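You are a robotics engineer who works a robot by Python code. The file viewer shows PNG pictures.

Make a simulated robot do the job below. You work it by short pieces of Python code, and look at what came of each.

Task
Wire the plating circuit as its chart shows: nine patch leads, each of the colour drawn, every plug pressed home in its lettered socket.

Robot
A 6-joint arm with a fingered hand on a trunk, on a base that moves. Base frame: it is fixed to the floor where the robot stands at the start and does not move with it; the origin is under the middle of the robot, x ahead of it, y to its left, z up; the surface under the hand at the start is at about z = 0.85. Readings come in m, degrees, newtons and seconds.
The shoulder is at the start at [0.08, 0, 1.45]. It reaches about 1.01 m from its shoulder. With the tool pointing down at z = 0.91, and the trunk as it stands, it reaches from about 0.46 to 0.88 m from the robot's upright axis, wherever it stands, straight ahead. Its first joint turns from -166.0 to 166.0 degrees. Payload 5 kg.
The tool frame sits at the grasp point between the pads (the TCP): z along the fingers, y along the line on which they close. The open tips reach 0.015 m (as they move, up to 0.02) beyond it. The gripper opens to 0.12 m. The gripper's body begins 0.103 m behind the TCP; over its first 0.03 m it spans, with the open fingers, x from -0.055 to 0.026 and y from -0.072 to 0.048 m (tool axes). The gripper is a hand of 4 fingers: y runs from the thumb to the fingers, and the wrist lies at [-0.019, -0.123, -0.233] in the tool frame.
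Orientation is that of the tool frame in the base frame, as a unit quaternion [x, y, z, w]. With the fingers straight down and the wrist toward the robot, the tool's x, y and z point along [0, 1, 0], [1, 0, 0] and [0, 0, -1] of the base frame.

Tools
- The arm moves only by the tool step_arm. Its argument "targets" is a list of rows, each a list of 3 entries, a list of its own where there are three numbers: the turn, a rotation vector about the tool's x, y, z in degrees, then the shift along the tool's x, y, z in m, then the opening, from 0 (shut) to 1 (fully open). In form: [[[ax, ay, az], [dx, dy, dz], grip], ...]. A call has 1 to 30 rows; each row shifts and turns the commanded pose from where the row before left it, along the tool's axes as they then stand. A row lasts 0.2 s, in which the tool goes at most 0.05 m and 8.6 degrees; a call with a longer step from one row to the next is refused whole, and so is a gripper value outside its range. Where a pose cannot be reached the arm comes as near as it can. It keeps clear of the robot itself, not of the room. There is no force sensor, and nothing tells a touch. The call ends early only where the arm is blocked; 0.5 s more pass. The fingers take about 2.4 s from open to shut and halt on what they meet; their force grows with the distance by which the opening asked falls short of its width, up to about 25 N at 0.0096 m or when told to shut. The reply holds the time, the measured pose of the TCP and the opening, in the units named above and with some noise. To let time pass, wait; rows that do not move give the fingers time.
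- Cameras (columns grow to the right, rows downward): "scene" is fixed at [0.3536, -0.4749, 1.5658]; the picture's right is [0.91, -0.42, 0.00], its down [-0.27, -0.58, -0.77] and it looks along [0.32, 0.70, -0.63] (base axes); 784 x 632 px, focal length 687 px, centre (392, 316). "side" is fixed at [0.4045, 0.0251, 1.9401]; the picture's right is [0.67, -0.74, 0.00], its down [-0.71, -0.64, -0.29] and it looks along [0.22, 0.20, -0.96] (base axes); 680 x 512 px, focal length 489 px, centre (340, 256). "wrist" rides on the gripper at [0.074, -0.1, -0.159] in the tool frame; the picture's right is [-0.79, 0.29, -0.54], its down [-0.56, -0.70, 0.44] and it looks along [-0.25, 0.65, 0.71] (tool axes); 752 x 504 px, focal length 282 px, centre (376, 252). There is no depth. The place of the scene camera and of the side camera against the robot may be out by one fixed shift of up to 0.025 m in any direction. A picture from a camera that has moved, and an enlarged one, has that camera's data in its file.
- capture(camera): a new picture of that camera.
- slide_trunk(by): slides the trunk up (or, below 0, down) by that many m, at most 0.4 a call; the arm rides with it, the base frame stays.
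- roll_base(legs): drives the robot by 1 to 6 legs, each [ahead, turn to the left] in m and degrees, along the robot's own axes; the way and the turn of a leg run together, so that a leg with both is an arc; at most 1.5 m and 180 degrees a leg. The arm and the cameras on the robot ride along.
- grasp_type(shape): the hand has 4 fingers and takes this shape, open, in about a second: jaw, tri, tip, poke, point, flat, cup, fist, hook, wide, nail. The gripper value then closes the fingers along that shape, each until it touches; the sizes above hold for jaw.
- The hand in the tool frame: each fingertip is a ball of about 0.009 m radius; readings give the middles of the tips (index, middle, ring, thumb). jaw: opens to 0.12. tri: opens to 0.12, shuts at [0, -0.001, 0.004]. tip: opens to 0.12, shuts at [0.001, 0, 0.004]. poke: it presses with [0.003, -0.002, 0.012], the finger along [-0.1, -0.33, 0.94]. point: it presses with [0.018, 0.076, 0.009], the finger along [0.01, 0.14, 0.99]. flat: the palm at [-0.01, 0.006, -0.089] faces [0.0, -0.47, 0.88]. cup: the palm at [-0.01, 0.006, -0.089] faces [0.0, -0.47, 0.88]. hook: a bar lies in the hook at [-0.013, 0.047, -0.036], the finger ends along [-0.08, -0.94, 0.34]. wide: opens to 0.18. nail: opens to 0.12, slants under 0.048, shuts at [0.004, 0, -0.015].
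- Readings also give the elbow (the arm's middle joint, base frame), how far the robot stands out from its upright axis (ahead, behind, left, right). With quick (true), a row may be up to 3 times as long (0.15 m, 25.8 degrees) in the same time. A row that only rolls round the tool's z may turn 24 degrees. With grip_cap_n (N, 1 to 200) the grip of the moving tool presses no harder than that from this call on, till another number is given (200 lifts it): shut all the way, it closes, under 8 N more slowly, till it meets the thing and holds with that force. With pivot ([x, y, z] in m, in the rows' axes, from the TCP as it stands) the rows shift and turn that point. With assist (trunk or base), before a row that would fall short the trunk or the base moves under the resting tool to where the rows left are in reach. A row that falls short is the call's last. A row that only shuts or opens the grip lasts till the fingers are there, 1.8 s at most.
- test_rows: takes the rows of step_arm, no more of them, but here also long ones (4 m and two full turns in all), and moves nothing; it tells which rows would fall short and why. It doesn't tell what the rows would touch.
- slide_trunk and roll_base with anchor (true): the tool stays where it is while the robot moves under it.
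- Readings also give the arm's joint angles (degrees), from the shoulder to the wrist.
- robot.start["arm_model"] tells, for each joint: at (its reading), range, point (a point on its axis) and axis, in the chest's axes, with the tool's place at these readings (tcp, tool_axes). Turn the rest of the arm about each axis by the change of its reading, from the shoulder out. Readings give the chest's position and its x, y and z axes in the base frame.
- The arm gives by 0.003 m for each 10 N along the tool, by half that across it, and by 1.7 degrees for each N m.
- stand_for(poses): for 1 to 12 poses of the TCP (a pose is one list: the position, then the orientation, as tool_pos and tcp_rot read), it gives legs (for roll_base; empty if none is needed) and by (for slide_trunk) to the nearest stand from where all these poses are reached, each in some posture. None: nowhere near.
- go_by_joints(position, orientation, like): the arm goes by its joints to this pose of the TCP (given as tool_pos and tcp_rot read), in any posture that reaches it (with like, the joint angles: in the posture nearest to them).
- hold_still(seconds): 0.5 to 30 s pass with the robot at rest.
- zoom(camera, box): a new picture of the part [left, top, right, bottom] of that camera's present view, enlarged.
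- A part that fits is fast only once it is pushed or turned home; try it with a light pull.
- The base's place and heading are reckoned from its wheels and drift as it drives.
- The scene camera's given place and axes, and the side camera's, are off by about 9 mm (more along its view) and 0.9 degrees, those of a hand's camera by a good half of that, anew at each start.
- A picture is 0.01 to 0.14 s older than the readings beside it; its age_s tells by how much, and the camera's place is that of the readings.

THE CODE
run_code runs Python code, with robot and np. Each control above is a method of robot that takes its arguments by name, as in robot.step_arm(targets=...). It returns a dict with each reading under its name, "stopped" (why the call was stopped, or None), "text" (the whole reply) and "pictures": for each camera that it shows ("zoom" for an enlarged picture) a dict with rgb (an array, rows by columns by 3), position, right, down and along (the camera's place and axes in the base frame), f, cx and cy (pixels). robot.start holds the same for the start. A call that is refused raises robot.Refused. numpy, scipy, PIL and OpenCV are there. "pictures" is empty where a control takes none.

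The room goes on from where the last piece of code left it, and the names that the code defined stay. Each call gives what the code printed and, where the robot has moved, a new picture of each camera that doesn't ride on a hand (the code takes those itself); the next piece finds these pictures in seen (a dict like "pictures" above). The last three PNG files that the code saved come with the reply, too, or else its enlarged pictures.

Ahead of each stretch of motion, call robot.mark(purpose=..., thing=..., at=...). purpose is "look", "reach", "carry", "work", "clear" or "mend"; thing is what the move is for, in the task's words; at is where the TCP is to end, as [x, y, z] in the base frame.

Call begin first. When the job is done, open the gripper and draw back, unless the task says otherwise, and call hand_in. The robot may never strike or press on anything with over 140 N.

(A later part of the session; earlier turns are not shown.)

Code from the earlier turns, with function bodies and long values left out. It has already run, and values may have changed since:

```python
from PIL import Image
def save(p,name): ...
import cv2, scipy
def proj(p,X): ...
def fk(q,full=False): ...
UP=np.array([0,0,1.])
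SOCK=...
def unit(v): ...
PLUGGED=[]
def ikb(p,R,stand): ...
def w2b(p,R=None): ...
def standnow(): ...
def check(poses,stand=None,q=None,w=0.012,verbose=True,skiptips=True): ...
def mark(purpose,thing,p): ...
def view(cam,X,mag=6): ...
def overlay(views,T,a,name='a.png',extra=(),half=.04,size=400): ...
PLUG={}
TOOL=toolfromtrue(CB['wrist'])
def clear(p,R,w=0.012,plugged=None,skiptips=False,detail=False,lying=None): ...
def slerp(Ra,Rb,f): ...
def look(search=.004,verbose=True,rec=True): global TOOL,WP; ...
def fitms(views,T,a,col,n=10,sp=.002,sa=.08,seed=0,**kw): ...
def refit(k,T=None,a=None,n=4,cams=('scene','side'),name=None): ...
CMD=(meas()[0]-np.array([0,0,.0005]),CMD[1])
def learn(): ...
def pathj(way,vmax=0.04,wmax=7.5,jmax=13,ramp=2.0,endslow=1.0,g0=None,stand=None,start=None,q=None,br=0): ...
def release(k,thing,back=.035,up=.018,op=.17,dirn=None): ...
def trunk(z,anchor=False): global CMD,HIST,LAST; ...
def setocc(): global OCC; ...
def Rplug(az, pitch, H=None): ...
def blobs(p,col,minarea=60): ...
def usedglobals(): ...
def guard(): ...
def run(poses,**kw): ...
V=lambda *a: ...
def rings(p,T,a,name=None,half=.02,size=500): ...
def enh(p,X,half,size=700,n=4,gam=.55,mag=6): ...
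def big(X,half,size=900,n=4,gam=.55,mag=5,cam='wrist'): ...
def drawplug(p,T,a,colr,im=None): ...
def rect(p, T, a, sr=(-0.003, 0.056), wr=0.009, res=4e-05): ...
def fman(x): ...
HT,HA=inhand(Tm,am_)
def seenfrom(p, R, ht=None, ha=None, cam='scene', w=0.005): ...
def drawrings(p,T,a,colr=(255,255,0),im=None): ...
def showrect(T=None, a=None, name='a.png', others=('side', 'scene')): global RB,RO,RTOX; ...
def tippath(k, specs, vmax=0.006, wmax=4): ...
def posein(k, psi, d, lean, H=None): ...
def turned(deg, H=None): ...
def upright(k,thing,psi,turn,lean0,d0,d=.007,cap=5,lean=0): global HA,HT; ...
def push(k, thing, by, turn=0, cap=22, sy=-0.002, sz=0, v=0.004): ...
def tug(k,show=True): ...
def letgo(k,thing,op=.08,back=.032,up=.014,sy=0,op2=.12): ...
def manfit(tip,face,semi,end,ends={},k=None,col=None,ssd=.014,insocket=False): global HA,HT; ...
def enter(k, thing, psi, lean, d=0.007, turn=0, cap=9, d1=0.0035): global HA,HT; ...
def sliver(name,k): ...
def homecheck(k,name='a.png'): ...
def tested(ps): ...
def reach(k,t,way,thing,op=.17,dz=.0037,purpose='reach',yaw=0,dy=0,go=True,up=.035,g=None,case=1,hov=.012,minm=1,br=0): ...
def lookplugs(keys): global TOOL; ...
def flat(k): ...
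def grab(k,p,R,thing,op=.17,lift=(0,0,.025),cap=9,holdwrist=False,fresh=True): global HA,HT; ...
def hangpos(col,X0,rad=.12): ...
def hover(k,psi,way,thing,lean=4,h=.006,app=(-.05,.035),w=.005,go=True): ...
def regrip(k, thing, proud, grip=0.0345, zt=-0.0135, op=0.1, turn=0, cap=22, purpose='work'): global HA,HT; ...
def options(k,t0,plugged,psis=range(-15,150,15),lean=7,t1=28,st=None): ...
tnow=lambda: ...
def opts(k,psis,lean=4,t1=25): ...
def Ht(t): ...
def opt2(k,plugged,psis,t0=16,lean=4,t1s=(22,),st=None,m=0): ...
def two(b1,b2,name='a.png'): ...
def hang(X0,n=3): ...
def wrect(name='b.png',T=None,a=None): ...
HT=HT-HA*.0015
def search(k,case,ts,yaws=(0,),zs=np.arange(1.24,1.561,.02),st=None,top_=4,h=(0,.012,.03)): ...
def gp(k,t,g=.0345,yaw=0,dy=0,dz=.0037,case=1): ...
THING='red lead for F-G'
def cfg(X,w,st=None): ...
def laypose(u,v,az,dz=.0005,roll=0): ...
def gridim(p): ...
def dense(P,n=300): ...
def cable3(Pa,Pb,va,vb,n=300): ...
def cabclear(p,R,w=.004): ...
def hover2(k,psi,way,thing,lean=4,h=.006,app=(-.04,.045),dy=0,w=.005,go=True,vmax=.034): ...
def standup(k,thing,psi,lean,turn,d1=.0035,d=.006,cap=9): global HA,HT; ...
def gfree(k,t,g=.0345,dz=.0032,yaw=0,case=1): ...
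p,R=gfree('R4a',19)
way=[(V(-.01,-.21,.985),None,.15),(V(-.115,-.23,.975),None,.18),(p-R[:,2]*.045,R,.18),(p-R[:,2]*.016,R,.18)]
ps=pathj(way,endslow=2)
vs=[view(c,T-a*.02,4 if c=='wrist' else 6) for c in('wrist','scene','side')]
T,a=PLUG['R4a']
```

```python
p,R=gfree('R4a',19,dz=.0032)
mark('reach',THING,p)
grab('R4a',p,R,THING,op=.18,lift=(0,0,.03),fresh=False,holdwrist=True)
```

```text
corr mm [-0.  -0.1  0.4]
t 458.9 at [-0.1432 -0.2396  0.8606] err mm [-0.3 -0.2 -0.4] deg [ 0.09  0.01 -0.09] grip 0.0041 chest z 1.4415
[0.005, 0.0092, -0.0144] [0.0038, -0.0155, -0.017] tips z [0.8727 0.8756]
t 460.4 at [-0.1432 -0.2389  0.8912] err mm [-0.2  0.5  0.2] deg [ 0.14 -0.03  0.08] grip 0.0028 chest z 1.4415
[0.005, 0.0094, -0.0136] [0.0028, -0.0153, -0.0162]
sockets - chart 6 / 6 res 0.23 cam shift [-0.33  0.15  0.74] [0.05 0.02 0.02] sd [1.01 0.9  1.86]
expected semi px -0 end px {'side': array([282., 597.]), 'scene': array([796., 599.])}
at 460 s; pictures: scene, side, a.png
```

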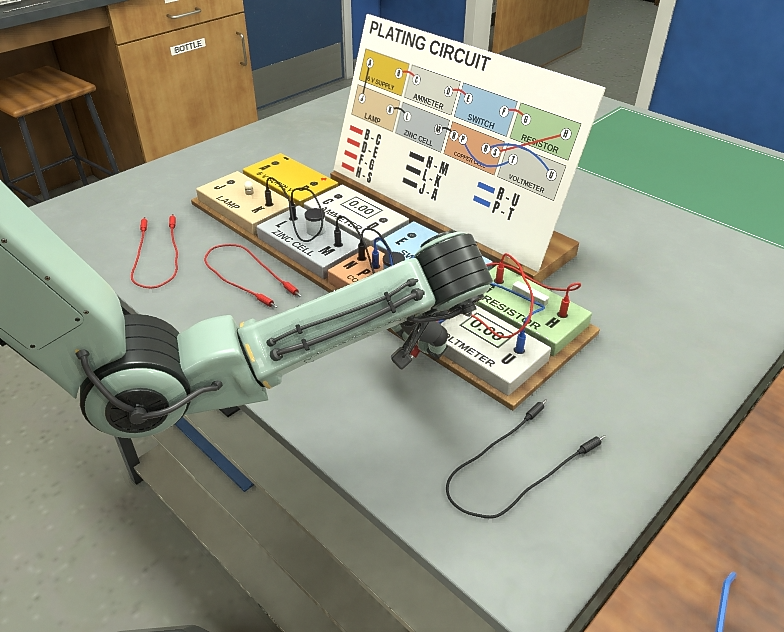

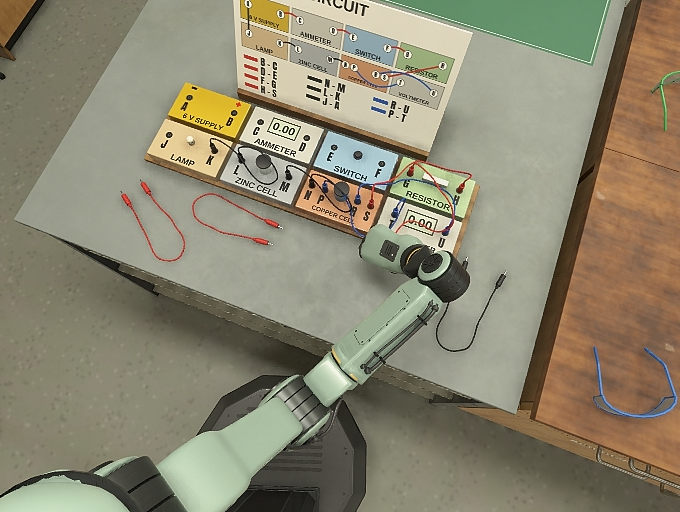

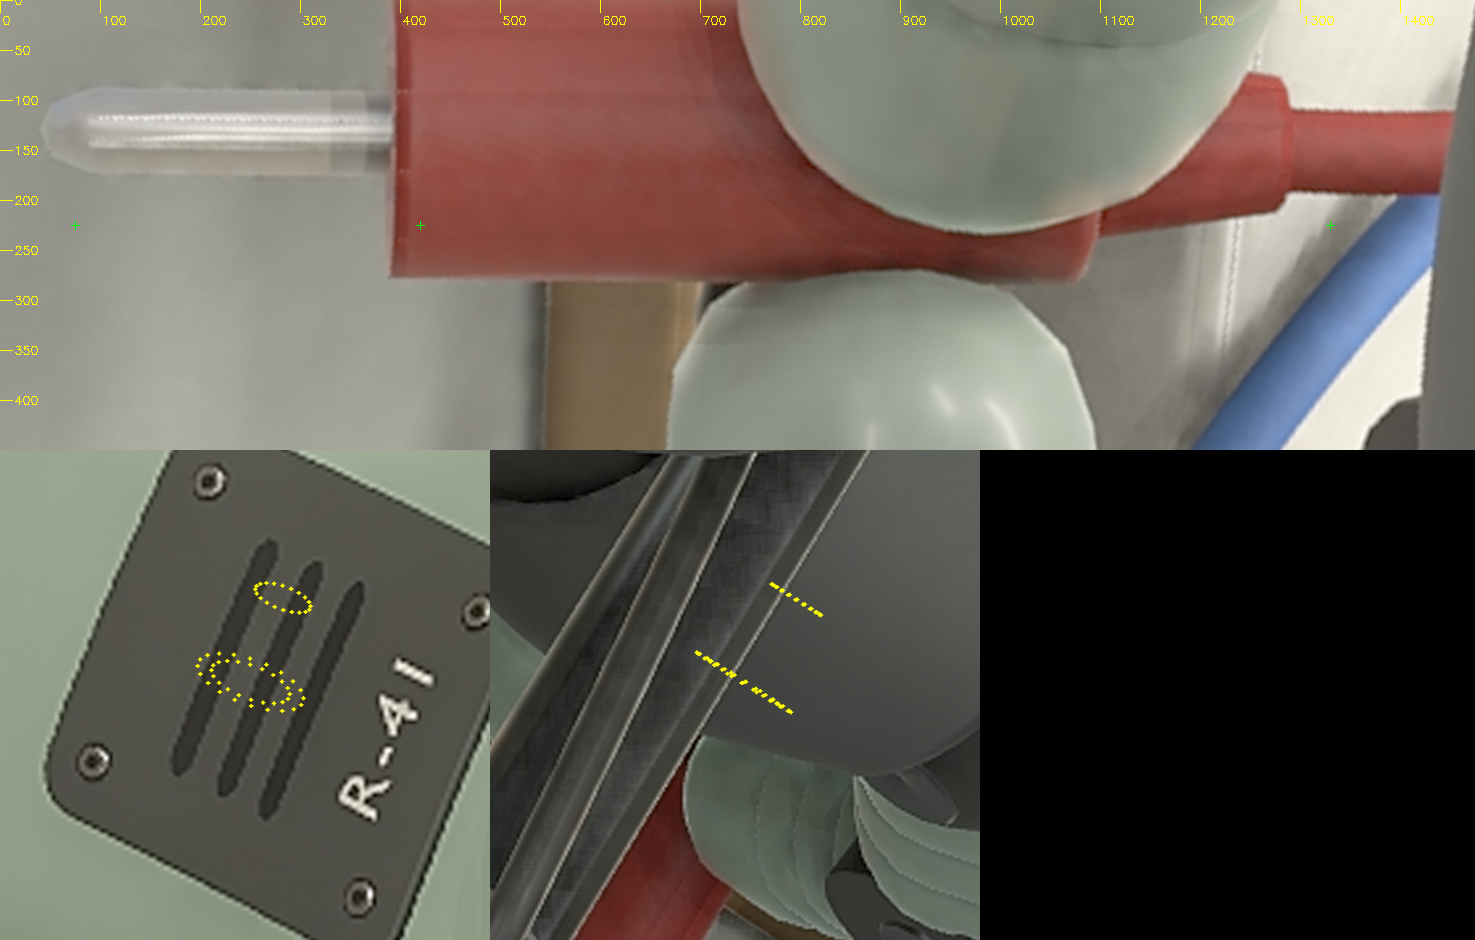

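```python
manfit((42,130),(390,131),-1,(1288,143),{})
PLUG.pop('R4a',None)
opts('F',(52,56,60),lean=7,t1=29)
for psi in(52,54,56,58):
    p,R=posein('F',psi,.003,7);c=p+R@V(.074,-.1,-.159);d=unit((SOCK['F']-c)*V(1,1,0))
    print(psi,np.round(c,3),{k:round(float(np.cross(d,SOCK[k]-c)[2]),4) for k in'RST'})
way=[(V(-.135,-.225,.965),None,0),(V(-.06,-.19,1.02),None,0)]
ps=hover2('F',56,way,THING,lean=7,app=(-.022,.05),go=False)
```

```text
res max 0.6 [] in hand [ 0.0357 -0.0036  0.0011] [ 0.9467 -0.0111  0.3219] t=18.8 tips [13.3 13.4] sd [0.5 0.4 0.6] 
52 [(0.0182, 'btn', 'index'), (0.0202, 'pR', 'palm')] [(0.0059, 'btn', 'index'), (0.0128, 'cu', 'palm')] 60 59
56 [(0.0178, 'btn', 'index'), (0.0179, 'pR', 'palm')] [(0.0055, 'btn', 'index'), (0.0113, 'pR', 'palm')] 60 59
60 [(0.0163, 'pR', 'palm'), (0.0176, 'btn', 'index')] [(0.0054, 'btn', 'index'), (0.0094, 'pR', 'palm')] 60 59
52 [-0.132 -0.132  0.922] {'R': 0.0063, 'S': -0.0255, 'T': -0.0831}
54 [-0.132 -0.138  0.922] {'R': 0.0101, 'S': -0.0217, 'T': -0.0795}
56 [-0.133 -0.145  0.922] {'R': 0.014, 'S': -0.0179, 'T': -0.0758}
58 [-0.133 -0.151  0.922] {'R': 0.0179, 'S': -0.0141, 'T': -0.0721}
rows 17 margin 17 maxdq 8 elbow z 1.04 clear (0.0265, 'btn', 'index', 16) q_end [ 23.  17.   0.  77.  22. -26. -97.]
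0 [-0.175 -0.241  0.88 ] (0.0416, 'mod', 'thumb') {}
1 [-0.173 -0.238  0.894] (0.0481, 'mod', 'index') {}
2 [-0.169 -0.234  0.914] (0.0613, 'mod', 'index') {}
3 [-0.163 -0.227  0.935] (0.0772, 'mod', 'index') {}
4 [-0.148 -0.217  0.957] (0.0863, 'pS', 'index') {}
5 [-0.122 -0.206  0.976] (0.0828, 'pS', 'index') {}
6 [-0.092 -0.194  0.988] (0.0825, 'pS', 'index') {}
7 [-0.06  -0.18   0.987] (0.0801, 'pS', 'index') {}
8 [-0.03  -0.167  0.98 ] (0.0763, 'pS', 'thumb') {}
9 [-0.002 -0.155  0.969] (0.0718, 'pS', 'thumb') {}
10 [ 0.021 -0.147  0.958] (0.0692, 'pS', 'thumb') {}
11 [ 0.039 -0.144  0.944] (0.061, 'pS', 'thumb') {}
12 [ 0.048 -0.149  0.928] (0.0515, 'pS', 'thumb') {}
13 [ 0.052 -0.153  0.915] (0.0436, 'btn', 'index') {}
14 [ 0.054 -0.154  0.905] (0.0345, 'btn', 'index') {}
15 [ 0.055 -0.155  0.899] (0.0288, 'btn', 'index') {}
16 [ 0.055 -0.155  0.896] (0.0265, 'pR', 'palm') {}
at 460 s; pictures: none, as the robot has not moved
```

```python
hover2('F',56,way,THING,lean=7,app=(-.022,.05));save(WP,'b.png')
```

```text
rows 17 margin 17 maxdq 8 elbow z 1.04 clear (0.0265, 'btn', 'index', 16) q_end [ 23.  17.   0.  77.  22. -26. -97.]
t 464.0 at [ 0.068  -0.1593  0.9297] err mm [-0.9  1.1  0.5] deg [ 0.1  -0.09  0.04] grip 0.003 chest z 1.4415
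sockets F chart 37 / 37 res 0.28 cam shift [-0.9  -0.07  1.71] [-0.04  0.11  0.02] sd [0.11 0.06 0.09]
expected semi px -1 end px {'side': array([267., 632.]), 'scene': array([758., 599.])}
at 464 s; pictures: scene, side, a.png, b.png
```

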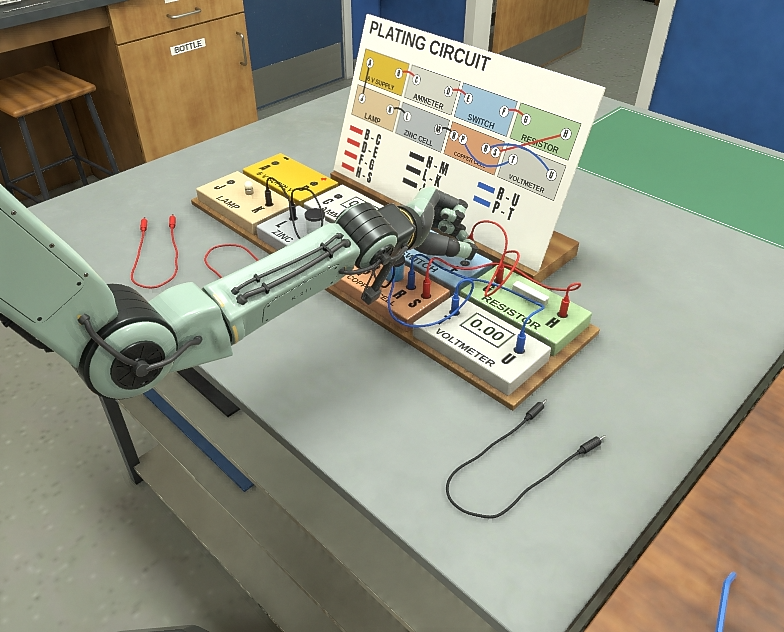

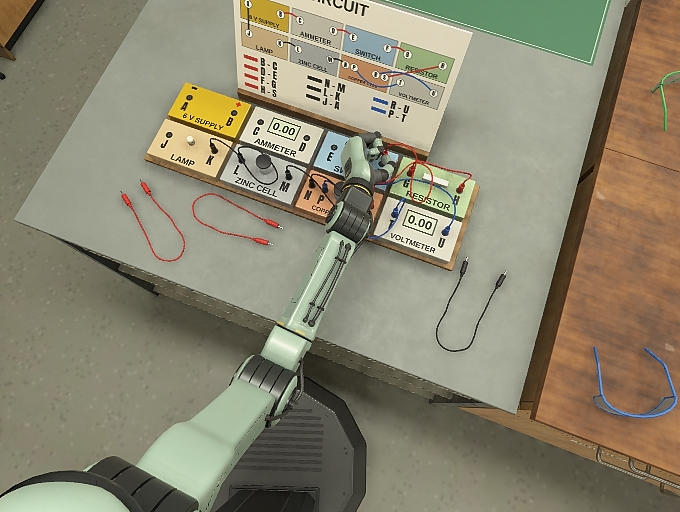

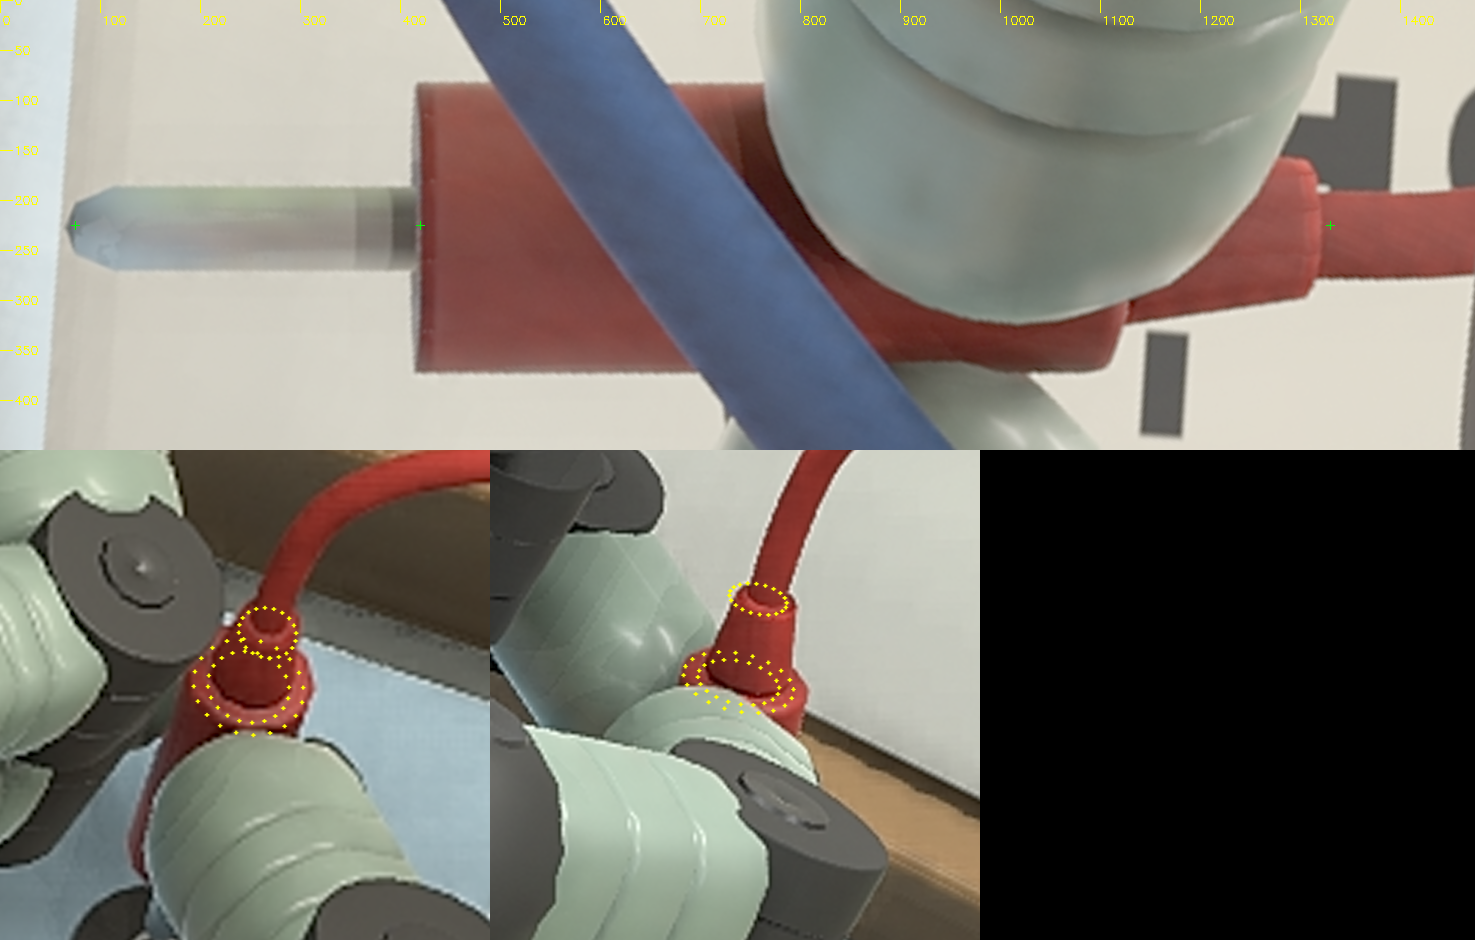

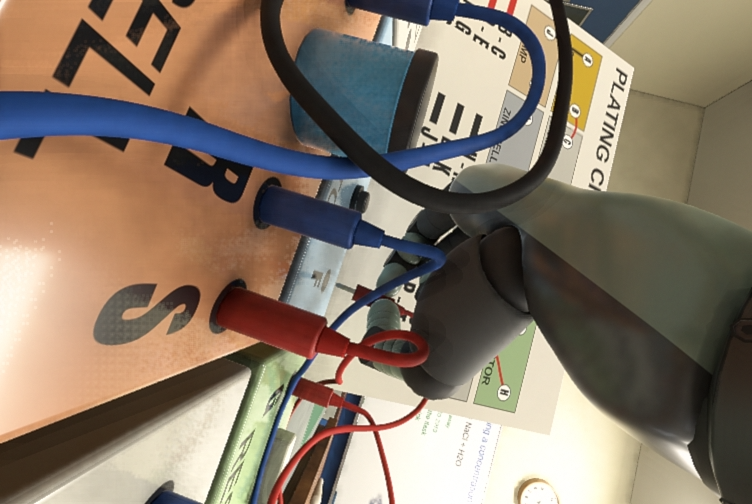

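```python
manfit((67,228),(415,228),2,(1316,226),{'side':(268,626),'scene':(765,601)},k='F',col='R')
OCC=None
def tipview(k,name='a.png'):
    ims=[];T,a=TOOL[0]+TOOL[1]@HT,TOOL[1]@HA
    for c in('wrist','scene','side'):
        pp=big(SOCK[k]+UP*.005,.02,400,n=3,gam=.8,mag=6,cam=c);im=pp['rgb'].copy()
        for X,colr in((SOCK[k],(255,255,0)),(T,(0,255,0))):
            uv=proj(pp,X);cv2.drawMarker(im,(int(uv[0]),int(uv[1])),colr,0,10,1)
        ims.append(im)
    Image.fromarray(np.hstack(ims)).save(name)
tipview('F')
```

```text
res max 1.6 [12, 9] in hand [ 0.036  -0.0036  0.0009] [ 0.9528 -0.0209  0.3028] t=17.6 tips [13.5 14. ] sd [0.7 0.1 0.1] ('rel', array([-0.63, -0.03,  7.13]), 'lean', array([-7.1,  4.3]))
at 464 s; pictures: a.png
```

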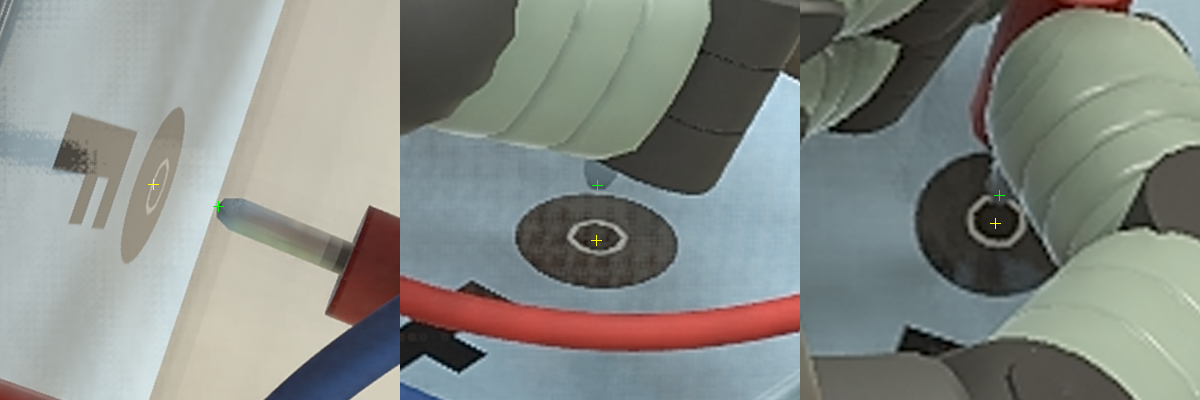

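```python
enter('F',THING,56,7,d=.006,turn=10,d1=.0035)
```

```text
rows 7 margin 60 maxdq 2 elbow z 1.06 clear (0.0141, 'btn', 'index', 6) q_end [ 23.  17.   0.  76.  24. -26. -97.]
t 465.9 at [ 0.0633 -0.1571  0.9164] err mm [-1.5  0.3  0.2] deg [ 0.02  0.01 -0.01] grip 0.0027 chest z 1.4415
give mm -0.3 [0.0049, 0.0097, -0.014] [0.0017, -0.0141, -0.0157]
sockets - chart 37 / 37 res 0.22 cam shift [1.04 0.5  0.57] [-0.03 -0.   -0.02] sd [0.11 0.21 0.21]
rel if unslipped [-0.2   0.5  -5.64] [-0.  -0.1]
expected semi px -25 end px {'side': array([255., 640.]), 'scene': array([743., 600.])}
at 466 s; pictures: scene, side, a.png
```

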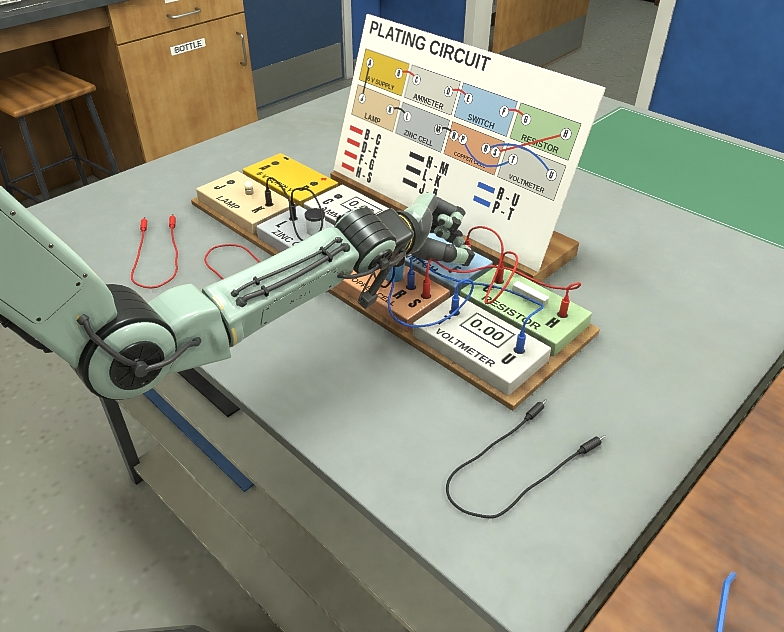

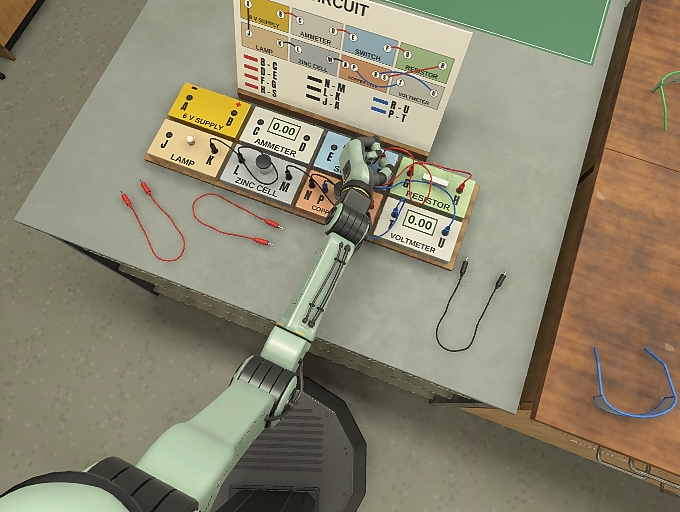

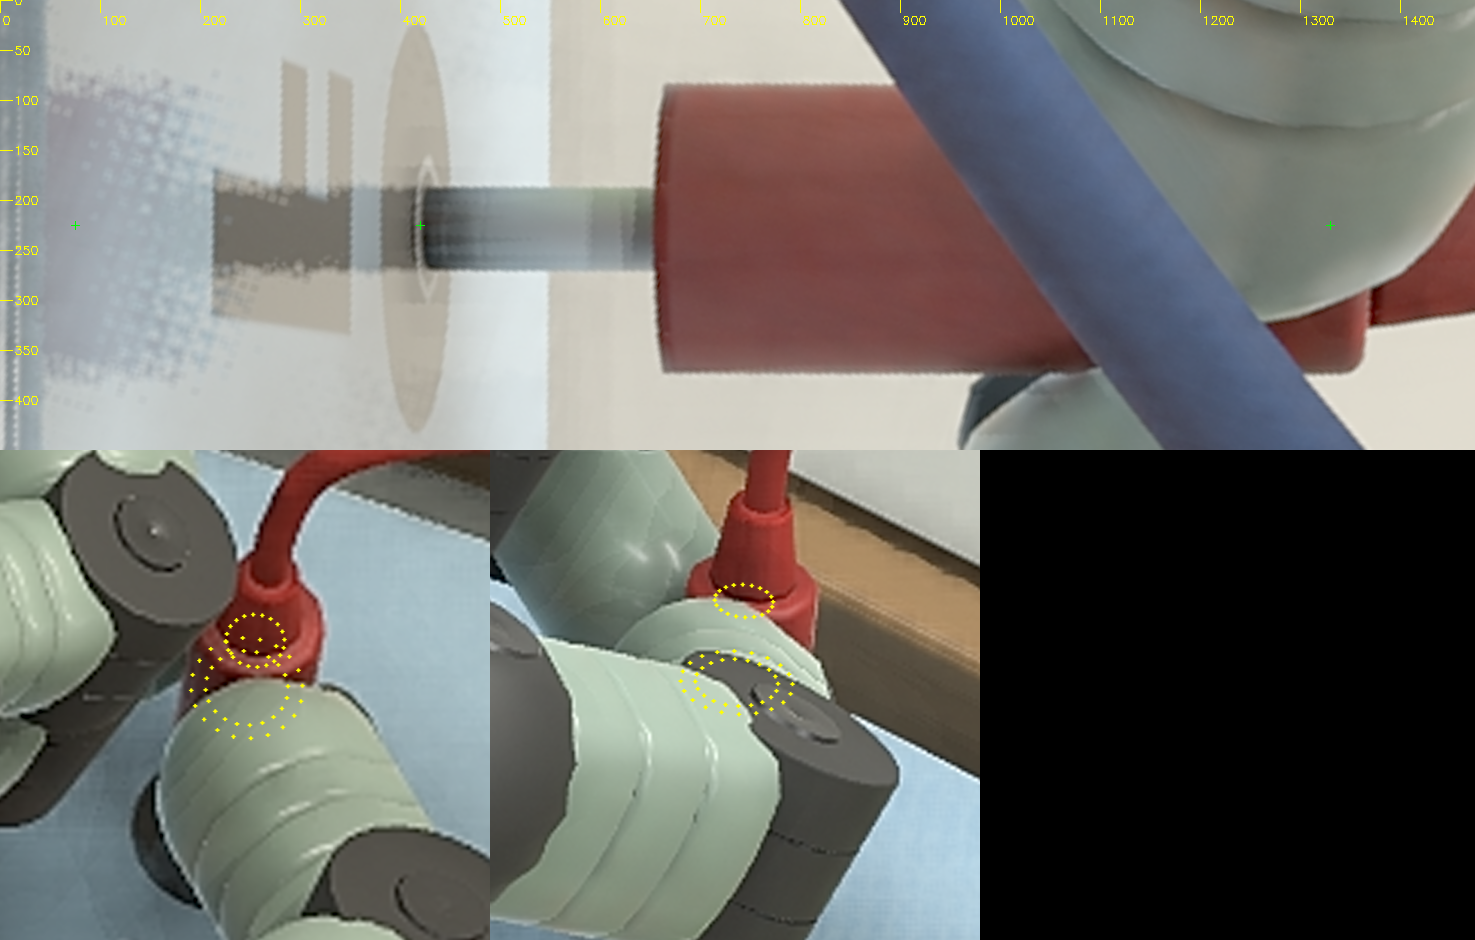

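```python
push('F',THING,.0155,turn=2,sy=-.0015,sz=-.001)
look();showrect(SOCK['F']-UP*.0138,-UP)
```

```text
rows 6 margin 59 maxdq 1 elbow z 1.06 clear (0.0003, 'btn', 'index', 5) q_end [ 24.  17.   0.  74.  25. -26. -98.]
cam []
t 467.4 at [ 0.0638 -0.158   0.9053] err mm [0.7 0.  5. ] deg [ 0.01 -0.07 -0.  ] grip 0.0011 chest z 1.4408
give mm 4.7 [0.0056, 0.01, -0.0129] [0.0011, -0.0134, -0.0158]
sockets - chart 38 / 38 res 0.14 cam shift [0.45 0.78 1.35] [ 0.03  0.04 -0.01] sd [0.12 0.22 0.23]
expected semi px -21 end px {'side': array([255., 640.]), 'scene': array([743., 600.])}
at 467 s; pictures: scene, side, a.png
```

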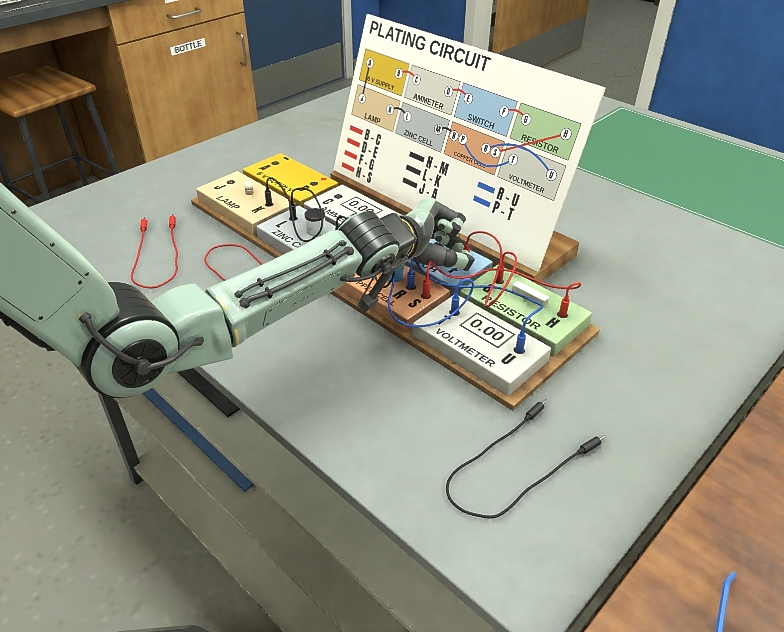

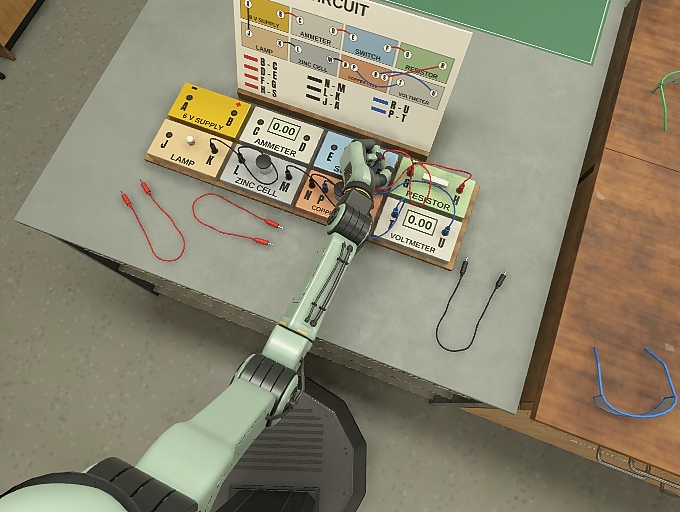

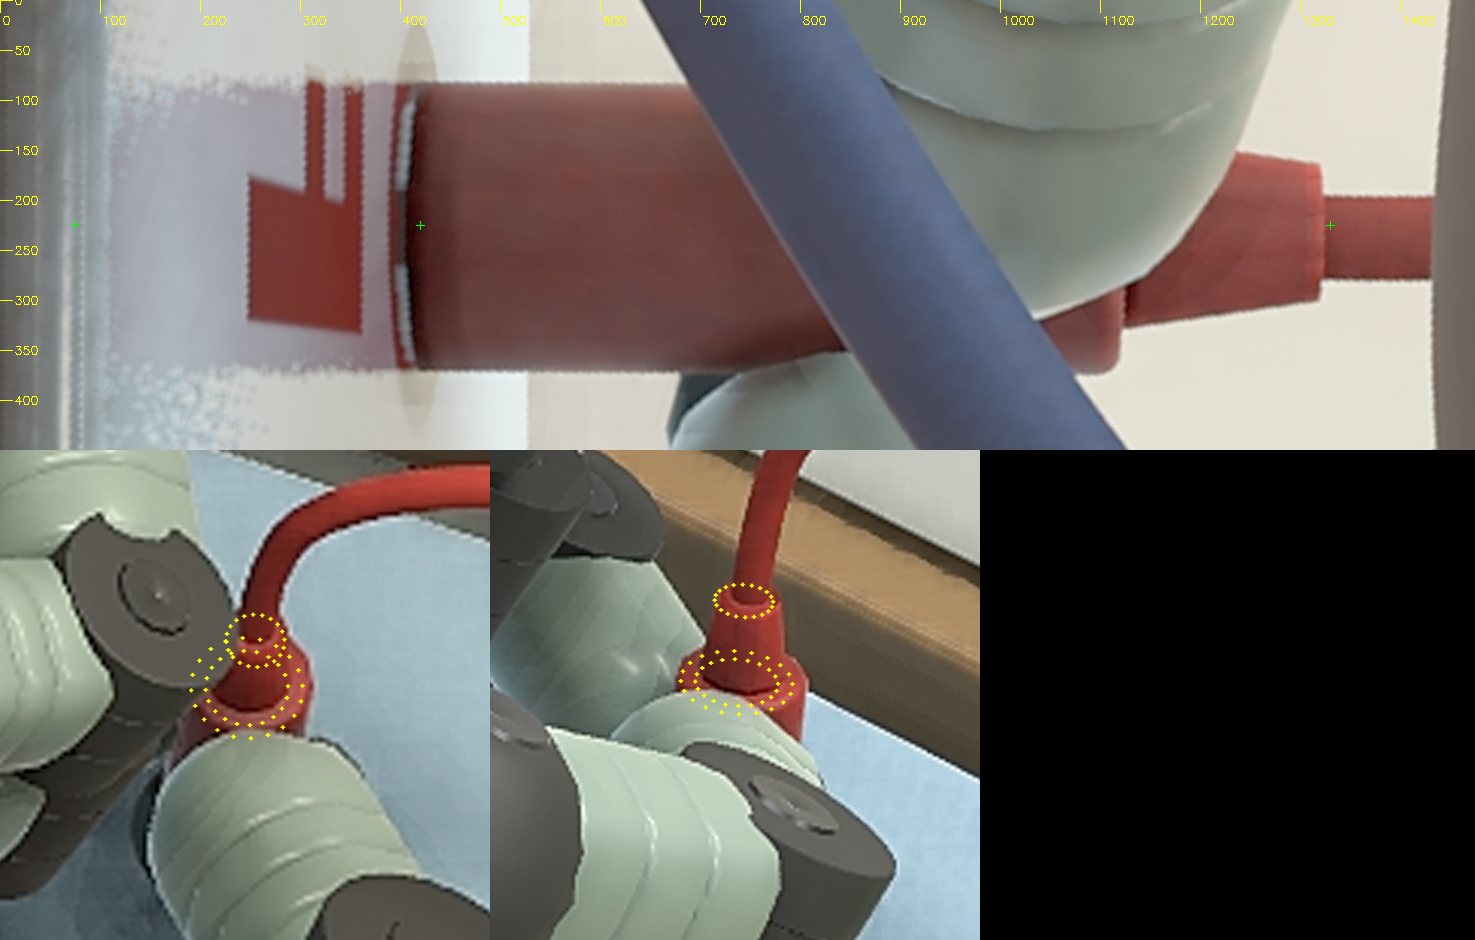

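```python
tug('F',show=False);homecheck('F')
cp,cR=w2b(*CMD);y=unit(np.r_[cR[:2,1],0]);hd=-np.cross(-UP,y)
for b_,u_ in((0,0),(.006,.007),(.013,.0145),(.026,.036)):
    print(b_,u_,clear(cp+hd*b_+UP*u_,cR,.010,detail=True)[:2],{n:(float(v[0]) if isinstance(v,tuple) else float(v)) for n,v in cabclear(cp+hd*b_+UP*u_,cR,.010).items() if 'plug' not in n})
```

```text
t 468.3 at [ 0.0635 -0.1581  0.9055] err mm [ 0.4 -0.1 -0.6] deg [-0.07  0.25  0.14] grip 0.0007 chest z 1.4411
hand rose mm 0.2 [0.0056, 0.01, -0.0129] [0.0011, -0.0134, -0.0158]
sockets - chart 37 / 37 res 0.20 cam shift [1.34 0.36 1.2 ] [ 0.05  0.09 -0.06] sd [0.12 0.22 0.23]
expected semi px -22 end px {}
0 0 [(0.0054, 'btn', 'index'), (0.0108, 'mod', 'index')] {'SH:thumb': -12.8, 'RU:thumb': -6.3, 'RU:palm': 2.6}
0.006 0.007 [(0.0103, 'btn', 'index'), (0.016, 'pR', 'thumb')] {'SH:thumb': -11.3, 'RU:thumb': -2.6}
0.013 0.0145 [(0.0159, 'btn', 'index'), (0.0186, 'pR', 'thumb')] {'SH:thumb': -9.1, 'RU:thumb': 1.0}
0.026 0.036 [(0.0295, 'pS', 'thumb'), (0.0305, 'pR', 'thumb')] {}
at 468 s; pictures: scene, side, a.png
```

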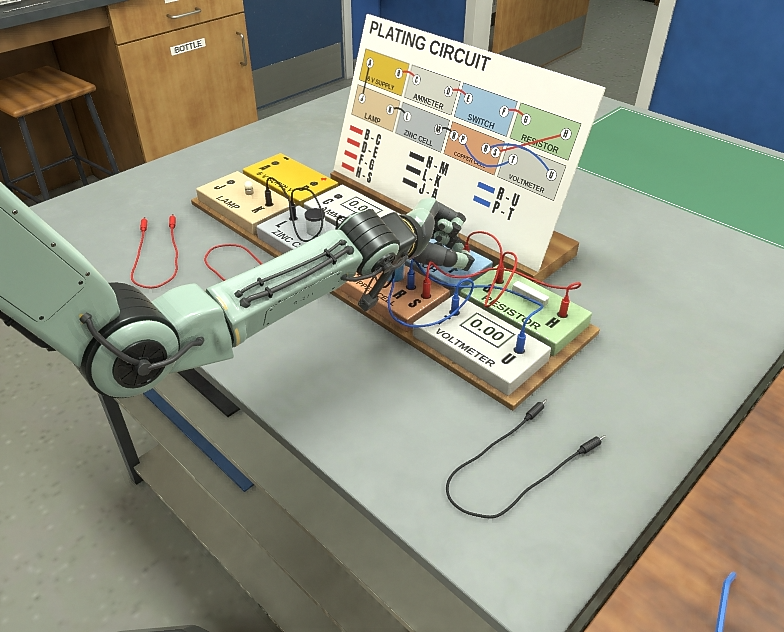

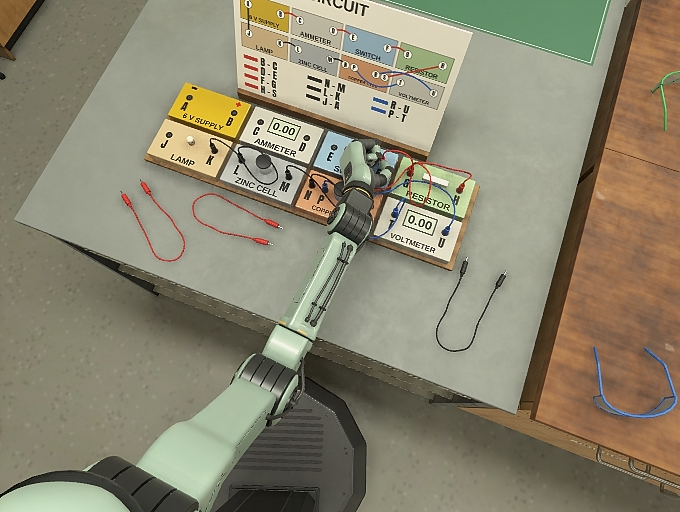

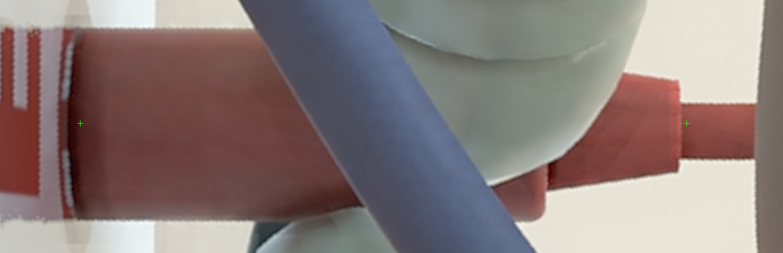

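```python
letgo('F',THING,op=.085,back=.024,up=.038,op2=.12);PLUGGED.append('F')
OCC=None;refit('R2b');refit('R2a')
search('R2b',1,(6,10,14,18),yaws=(-8,0,8,14),zs=np.arange(1.44,1.561,.01),top_=14)
save(view('scene',V(0,-.18,.92),3),'a.png')
```

```text
rows 5 margin 60 maxdq 4 elbow z 1.05 clear (0.0072, 'btn', 'index', 0) q_end [ 23.  14.   0.  86.  18. -34. -89.]
t 470.5 at [ 0.0424 -0.1442  0.9442] err mm [-0.8  0.4  0.1] deg [-0.1  -0.02  0.19] grip 0.0129 chest z 1.4412
R2b energy [np.float64(33.7), np.float64(33.4), np.float64(33.0), np.float64(31.9), np.float64(31.4)] tip spread mm [0.1  0.05 0.85]
plug tip [-0.2111  0.0124  0.8564] axis [ 0.066  -0.9976  0.0205] inl [6, 42] sd mm [0.08 0.1  0.3 ]
R2a energy [np.float64(58.3), np.float64(58.3), np.float64(58.0), np.float64(57.9), np.float64(53.7)] tip spread mm [0.03 0.01 0.06]
plug tip [-0.1662  0.0068  0.8566] axis [-0.0838 -0.9963  0.0196] inl [27, 43] sd mm [0.06 0.06 0.15]
(np.float64(6.5), np.float64(1.8), 6, -8, np.float64(1.51), [0.0, 45.0, 0.0, 21.0, 9.0, -102.0, -156.0], (-0.0035, 'R2a', 'thumb'))
(np.float64(6.4), np.float64(0.9), 6, 0, np.float64(1.51), [-1.0, 44.0, 0.0, 22.0, 6.0, -103.0, -162.0], (-0.0016, 'R2a', 'thumb'))
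(np.float64(4.9), np.float64(-0.6), 10, 0, np.float64(1.5), [-3.0, 45.0, 0.0, 22.0, 3.0, -105.0, -159.0], (-0.0015, 'R2a', 'thumb'))
(np.float64(4.5), np.float64(-0.1), 6, 8, np.float64(1.51), [-3.0, 43.0, 0.0, 25.0, 2.0, -105.0, -168.0], (0.0021, 'R2a', 'thumb'))
(np.float64(4.1), np.float64(-0.7), 6, -8, np.float64(1.5), [0.0, 42.0, 0.0, 29.0, 10.0, -107.0, -155.0], (-0.0035, 'R2a', 'thumb'))
(np.float64(3.8), np.float64(0.5), 10, -8, np.float64(1.5), [-1.0, 46.0, 0.0, 19.0, 7.0, -103.0, -153.0], (-0.0036, 'R2a', 'thumb'))
(np.float64(3.6), np.float64(-2.0), 14, 0, np.float64(1.49), [-4.0, 46.0, 0.0, 20.0, 1.0, -106.0, -156.0], (-0.0013, 'R2a', 'thumb'))
(np.float64(3.6), np.float64(-1.6), 14, 14, np.float64(1.5), [-7.0, 43.0, 0.0, 25.0, -6.0, -107.0, -166.0], (0.0044, 'table', 'thumb'))
(np.float64(3.4), np.float64(-1.7), 10, 8, np.float64(1.5), [-4.0, 43.0, 0.0, 26.0, -1.0, -107.0, -165.0], (0.0024, 'R2a', 'thumb'))
(np.float64(3.2), np.float64(-1.6), 6, 0, np.float64(1.5), [-1.0, 42.0, 0.0, 29.0, 6.0, -108.0, -161.0], (-0.0016, 'R2a', 'thumb'))
(np.float64(2.8), np.float64(-2.1), 10, -8, np.float64(1.49), [-1.0, 43.0, 0.0, 28.0, 7.0, -108.0, -152.0], (-0.0036, 'R2a', 'thumb'))
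(np.float64(2.5), np.float64(0.0), 10, 14, np.float64(1.51), [-6.0, 43.0, 0.0, 23.0, -4.0, -104.0, -169.0], (0.0046, 'table', 'thumb'))
(np.float64(2.3), np.float64(-2.5), 10, 14, np.float64(1.5), [-6.0, 41.0, 0.0, 30.0, -4.0, -109.0, -169.0], (0.0046, 'table', 'thumb'))
(np.float64(2.1), np.float64(-2.6), 6, 8, np.float64(1.5), [-3.0, 41.0, 0.0, 31.0, 2.0, -109.0, -167.0], (0.0021, 'R2a', 'thumb'))
at 471 s; pictures: scene, side, a.png
```

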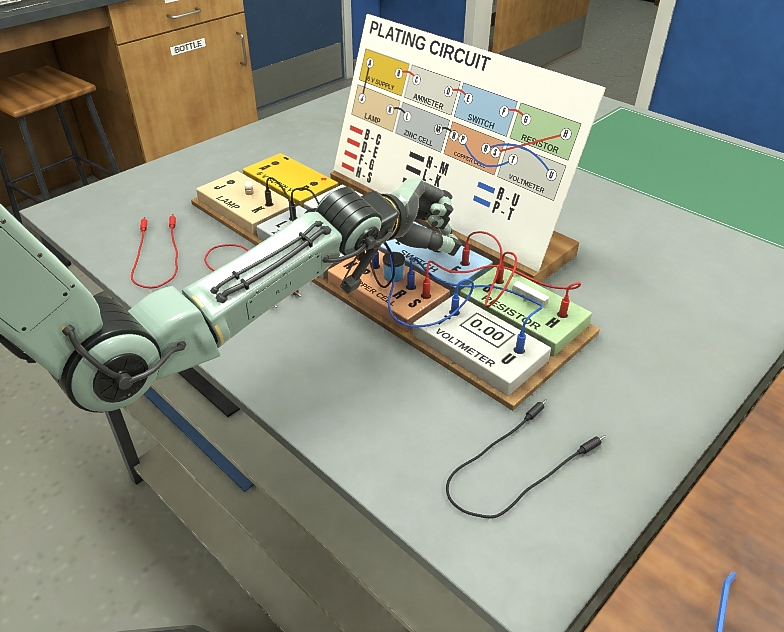

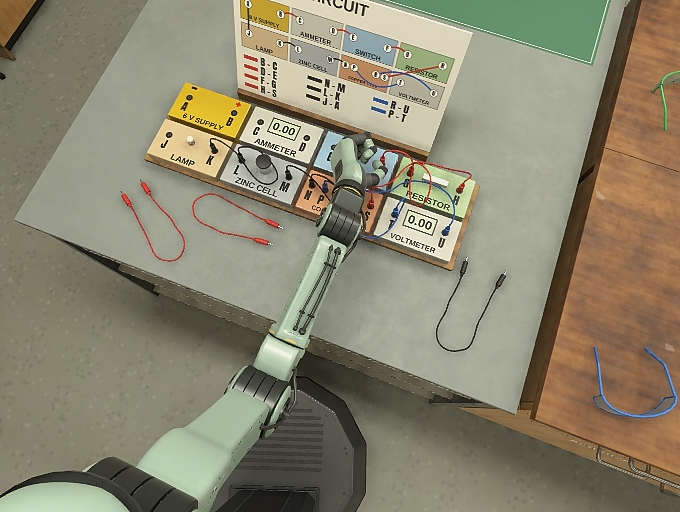

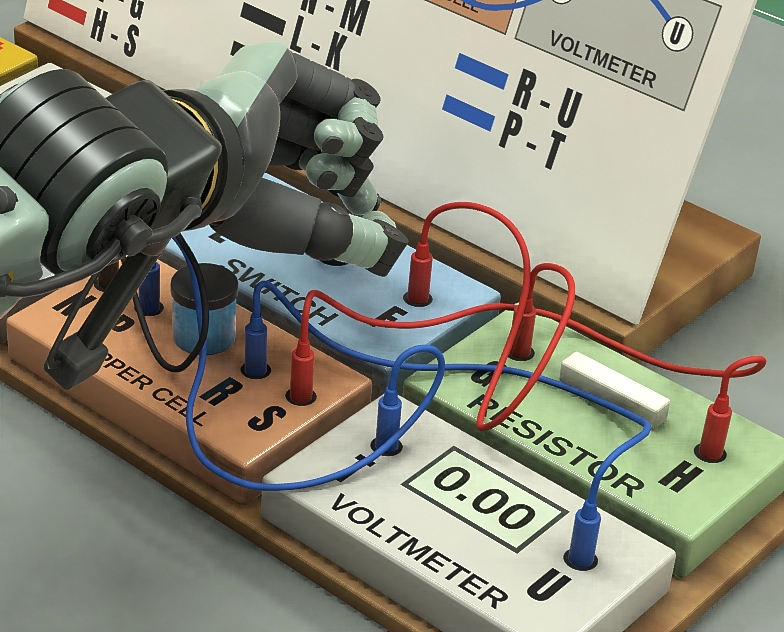

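```python
THING='red lead for D-E'
PLUG['R2b']=(V(-.2111,.0122,.8564),unit(V(.0709,-.9975,0)));PLUG['R2a']=(V(-.1663,.0067,.8565),unit(V(-.0833,-.9965,0)))
st=standnow()
print(np.round([np.linalg.norm(fk(np.radians([0,0,0,x,0,0,0]),True)[2][4]-fk(np.zeros(7),True)[2][1]) for x in(0,5,10,15,20,25,30)],4))
for t in(12,15,18):
  for yaw in(3,6):
    p,R=gp('R2b',t,.0345,yaw,.0006,dz=.0032)
    for z in(1.47,1.48,1.49,1.50):
        so=ikb(p,R,tuple(st[:3])+(z,))
        if so and so[0][3]>.25: print(t,yaw,z,np.round(np.degrees(so[0])),clear(p,R,.018,skiptips=True,detail=True,lying={'R2a':PLUG['R2a']})[:3])
```

```text
[0.7471 0.7498 0.751  0.7509 0.7493 0.7463 0.7419]
12 3 1.47 [  -4.   40.    0.   37.    1. -116. -160.] [(0.0001, 'R2a', 'thumb'), (0.0043, 'table', 'thumb'), (0.041, 'board', 'thumb')]
12 3 1.48 [  -4.   41.    0.   33.    1. -113. -160.] [(0.0001, 'R2a', 'thumb'), (0.0043, 'table', 'thumb'), (0.041, 'board', 'thumb')]
12 3 1.49 [  -4.   43.    0.   28.    1. -109. -160.] [(0.0001, 'R2a', 'thumb'), (0.0043, 'table', 'thumb'), (0.041, 'board', 'thumb')]
12 3 1.5 [  -4.   46.    0.   19.    1. -104. -160.] [(0.0001, 'R2a', 'thumb'), (0.0043, 'table', 'thumb'), (0.041, 'board', 'thumb')]
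12 6 1.47 [  -5.   39.    0.   38.   -1. -116. -162.] [(0.0016, 'R2a', 'thumb'), (0.0043, 'table', 'thumb'), (0.0416, 'board', 'thumb')]
12 6 1.48 [  -5.   40.    0.   34.   -1. -113. -162.] [(0.0016, 'R2a', 'thumb'), (0.0043, 'table', 'thumb'), (0.0416, 'board', 'thumb')]
12 6 1.49 [  -5.   42.    0.   29.   -1. -110. -162.] [(0.0016, 'R2a', 'thumb'), (0.0043, 'table', 'thumb'), (0.0416, 'board', 'thumb')]
12 6 1.5 [  -5.   45.    0.   22.   -1. -105. -162.] [(0.0016, 'R2a', 'thumb'), (0.0043, 'table', 'thumb'), (0.0416, 'board', 'thumb')]
15 3 1.47 [  -5.   41.    0.   34.   -1. -114. -158.] [(0.0002, 'R2a', 'thumb'), (0.0041, 'table', 'thumb'), (0.0411, 'board', 'thumb')]
15 3 1.48 [  -5.   43.    0.   29.   -1. -111. -158.] [(0.0002, 'R2a', 'thumb'), (0.0041, 'table', 'thumb'), (0.0411, 'board', 'thumb')]
15 3 1.49 [  -5.   46.    0.   21.   -1. -106. -158.] [(0.0002, 'R2a', 'thumb'), (0.0041, 'table', 'thumb'), (0.0411, 'board', 'thumb')]
15 6 1.47 [  -6.   40.    0.   35.   -3. -115. -160.] [(0.0018, 'R2a', 'thumb'), (0.0041, 'table', 'thumb'), (0.0417, 'board', 'thumb')]
15 6 1.48 [  -6.   42.    0.   31.   -3. -112. -160.] [(0.0018, 'R2a', 'thumb'), (0.0041, 'table', 'thumb'), (0.0417, 'board', 'thumb')]
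15 6 1.49 [  -6.   44.    0.   24.   -3. -108. -160.] [(0.0018, 'R2a', 'thumb'), (0.0041, 'table', 'thumb'), (0.0417, 'board', 'thumb')]
18 3 1.47 [  -6.   43.    0.   29.   -3. -113. -156.] [(0.0004, 'R2a', 'thumb'), (0.0039, 'table', 'thumb'), (0.0411, 'board', 'thumb')]
18 3 1.48 [  -6.   46.    0.   22.   -3. -108. -156.] [(0.0004, 'R2a', 'thumb'), (0.0039, 'table', 'thumb'), (0.0411, 'board', 'thumb')]
18 6 1.47 [  -7.   42.    0.   31.   -5. -114. -158.] [(0.002, 'R2a', 'thumb'), (0.0039, 'table', 'thumb'), (0.0418, 'board', 'thumb')]
18 6 1.48 [  -7.   44.    0.   25.   -4. -110. -158.] [(0.002, 'R2a', 'thumb'), (0.0039, 'table', 'thumb'), (0.0418, 'board', 'thumb')]
at 471 s; pictures: none, as the robot has not moved
```

```python
p,R=gp('R2b',15,.0345,5,.0006,dz=.0032)
mark('reach',THING,p);trunk(1.483)
st=standnow();so=ikb(p,R,st);print(np.round(np.degrees(so[0]),1));wf=np.degrees(so[0][4:])
way=[(V(-.03,-.10,1.03),None,.15),(V(-.17,.01,1.0),None,.15),(p+UP*.06,wf+V(1,2,4),.15),(p+UP*.014,wf,.15)]
ps=pathj(way,endslow=2.5);check(ps)
for i,(a_,b_,g_) in enumerate(ps): print(i,np.round(a_,3),np.round(np.degrees(ikb(a_,b_,st)[0])),clear(a_,b_,.018,lying=PLUG))
print(tested(ps+[(p+UP*.006,slerp(ps[-1][1],R,.6),.15),(p,R,.15)]))
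```

```text
trunk 1.4832 None at [ 0.0428 -0.1445  0.9858] err mm [-0.2 -0.  -0.6] deg [-0.08 -0.02  0.16]
[  -5.5   42.6    0.    28.6   -2.2 -110.7 -159.2]
rows 22 margin 4 maxdq 6 elbow z 1.08 clear (0.0052, 'table', 'index', 21) q_end [  -6.   17.    0.   82.   -2. -111. -159.]
0 [ 0.037 -0.141  0.991] [ 22.  13.   0.  88.  17. -35. -91.] (0.0631, 'pF', 'index')
1 [ 0.021 -0.133  1.006] [ 22.  11.   0.  93.  16. -39. -94.] (0.0789, 'pS', 'thumb')
2 [ 0.    -0.12   1.021] [ 20.   9.   0.  99.  15. -44. -99.] (0.0875, 'pP', 'index')
3 [-0.021 -0.106  1.029] [  19.    7.    0.  104.   14.  -50. -104.] (0.084, 'pP', 'index')
4 [-0.041 -0.092  1.03 ] [  17.    5.    0.  108.   12.  -55. -108.] (0.0785, 'pP', 'index')
5 [-0.062 -0.077  1.028] [  16.    4.    0.  111.   11.  -60. -112.] (0.0767, 'pP', 'index')
6 [-0.083 -0.06   1.025] [  13.    2.    0.  114.   10.  -64. -117.] (0.0798, 'pN', 'index')
7 [-0.104 -0.044  1.022] [  11.    1.    0.  116.    9.  -69. -121.] (0.0889, 'pN', 'index')
8 [-0.123 -0.028  1.017] [   9.    0.    0.  118.    8.  -74. -125.] (0.1028, 'pN', 'index')
9 [-0.141 -0.013  1.012] [   7.   -0.    0.  119.    7.  -78. -129.] (0.1116, 'mod', 'index')
10 [-0.158 -0.     1.006] [   4.   -1.    0.  120.    5.  -83. -133.] (0.1133, 'R2b', 'index')
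11 [-0.171  0.011  0.999] [   2.   -0.    0.  120.    4.  -87. -137.] (0.108, 'R2b', 'index')
12 [-0.182  0.02   0.988] [   1.    1.    0.  119.    3.  -92. -140.] (0.0997, 'R2b', 'index')
13 [-0.192  0.028  0.974] [  -1.    2.    0.  117.    2.  -96. -144.] (0.0879, 'R2b', 'index')
14 [-0.201  0.035  0.957] [  -3.    4.    0.  113.    1. -100. -147.] (0.0758, 'R2b', 'index')
15 [-0.208  0.04   0.939] [  -4.    6.    0.  109.    0. -104. -150.] (0.064, 'R2b', 'index')
16 [-0.213  0.045  0.919] [  -5.    8.    0.  104.   -1. -107. -153.] (0.0523, 'R2b', 'index')
17 [-0.215  0.046  0.898] [  -5.   11.    0.   97.   -1. -109. -156.] (0.036, 'table', 'index')
18 [-0.215  0.046  0.881] [  -5.   13.    0.   91.   -2. -110. -158.] (0.0216, 'table', 'index')
19 [-0.215  0.046  0.868] [  -6.   15.    0.   87.   -2. -110. -159.] (0.0111, 'table', 'index')
20 [-0.215  0.046  0.86 ] [  -6.   16.    0.   83.   -2. -111. -159.] (0.0044, 'table', 'index')
21 [-0.215  0.046  0.857] [  -6.   17.    0.   82.   -2. -111. -159.] (0.0018, 'table', 'index')
would fall short: row 23, 24 (row 23: joint 5 at its end (1 is at the shoulder); short by 0.001 m and 6.0 degrees; another posture of the arm reaches the last pose; with assist the robot looks for a place from which the rows are in reach)
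fingertips at the last pose, as now bent (base frame): [[0.522, 0.393, 0.862], [0.526, 0.426, 0.896], [0.519, 0.448, 0.901], [0.55, 0.411, 0.862]]
at 472 s; pictures: scene, side
```

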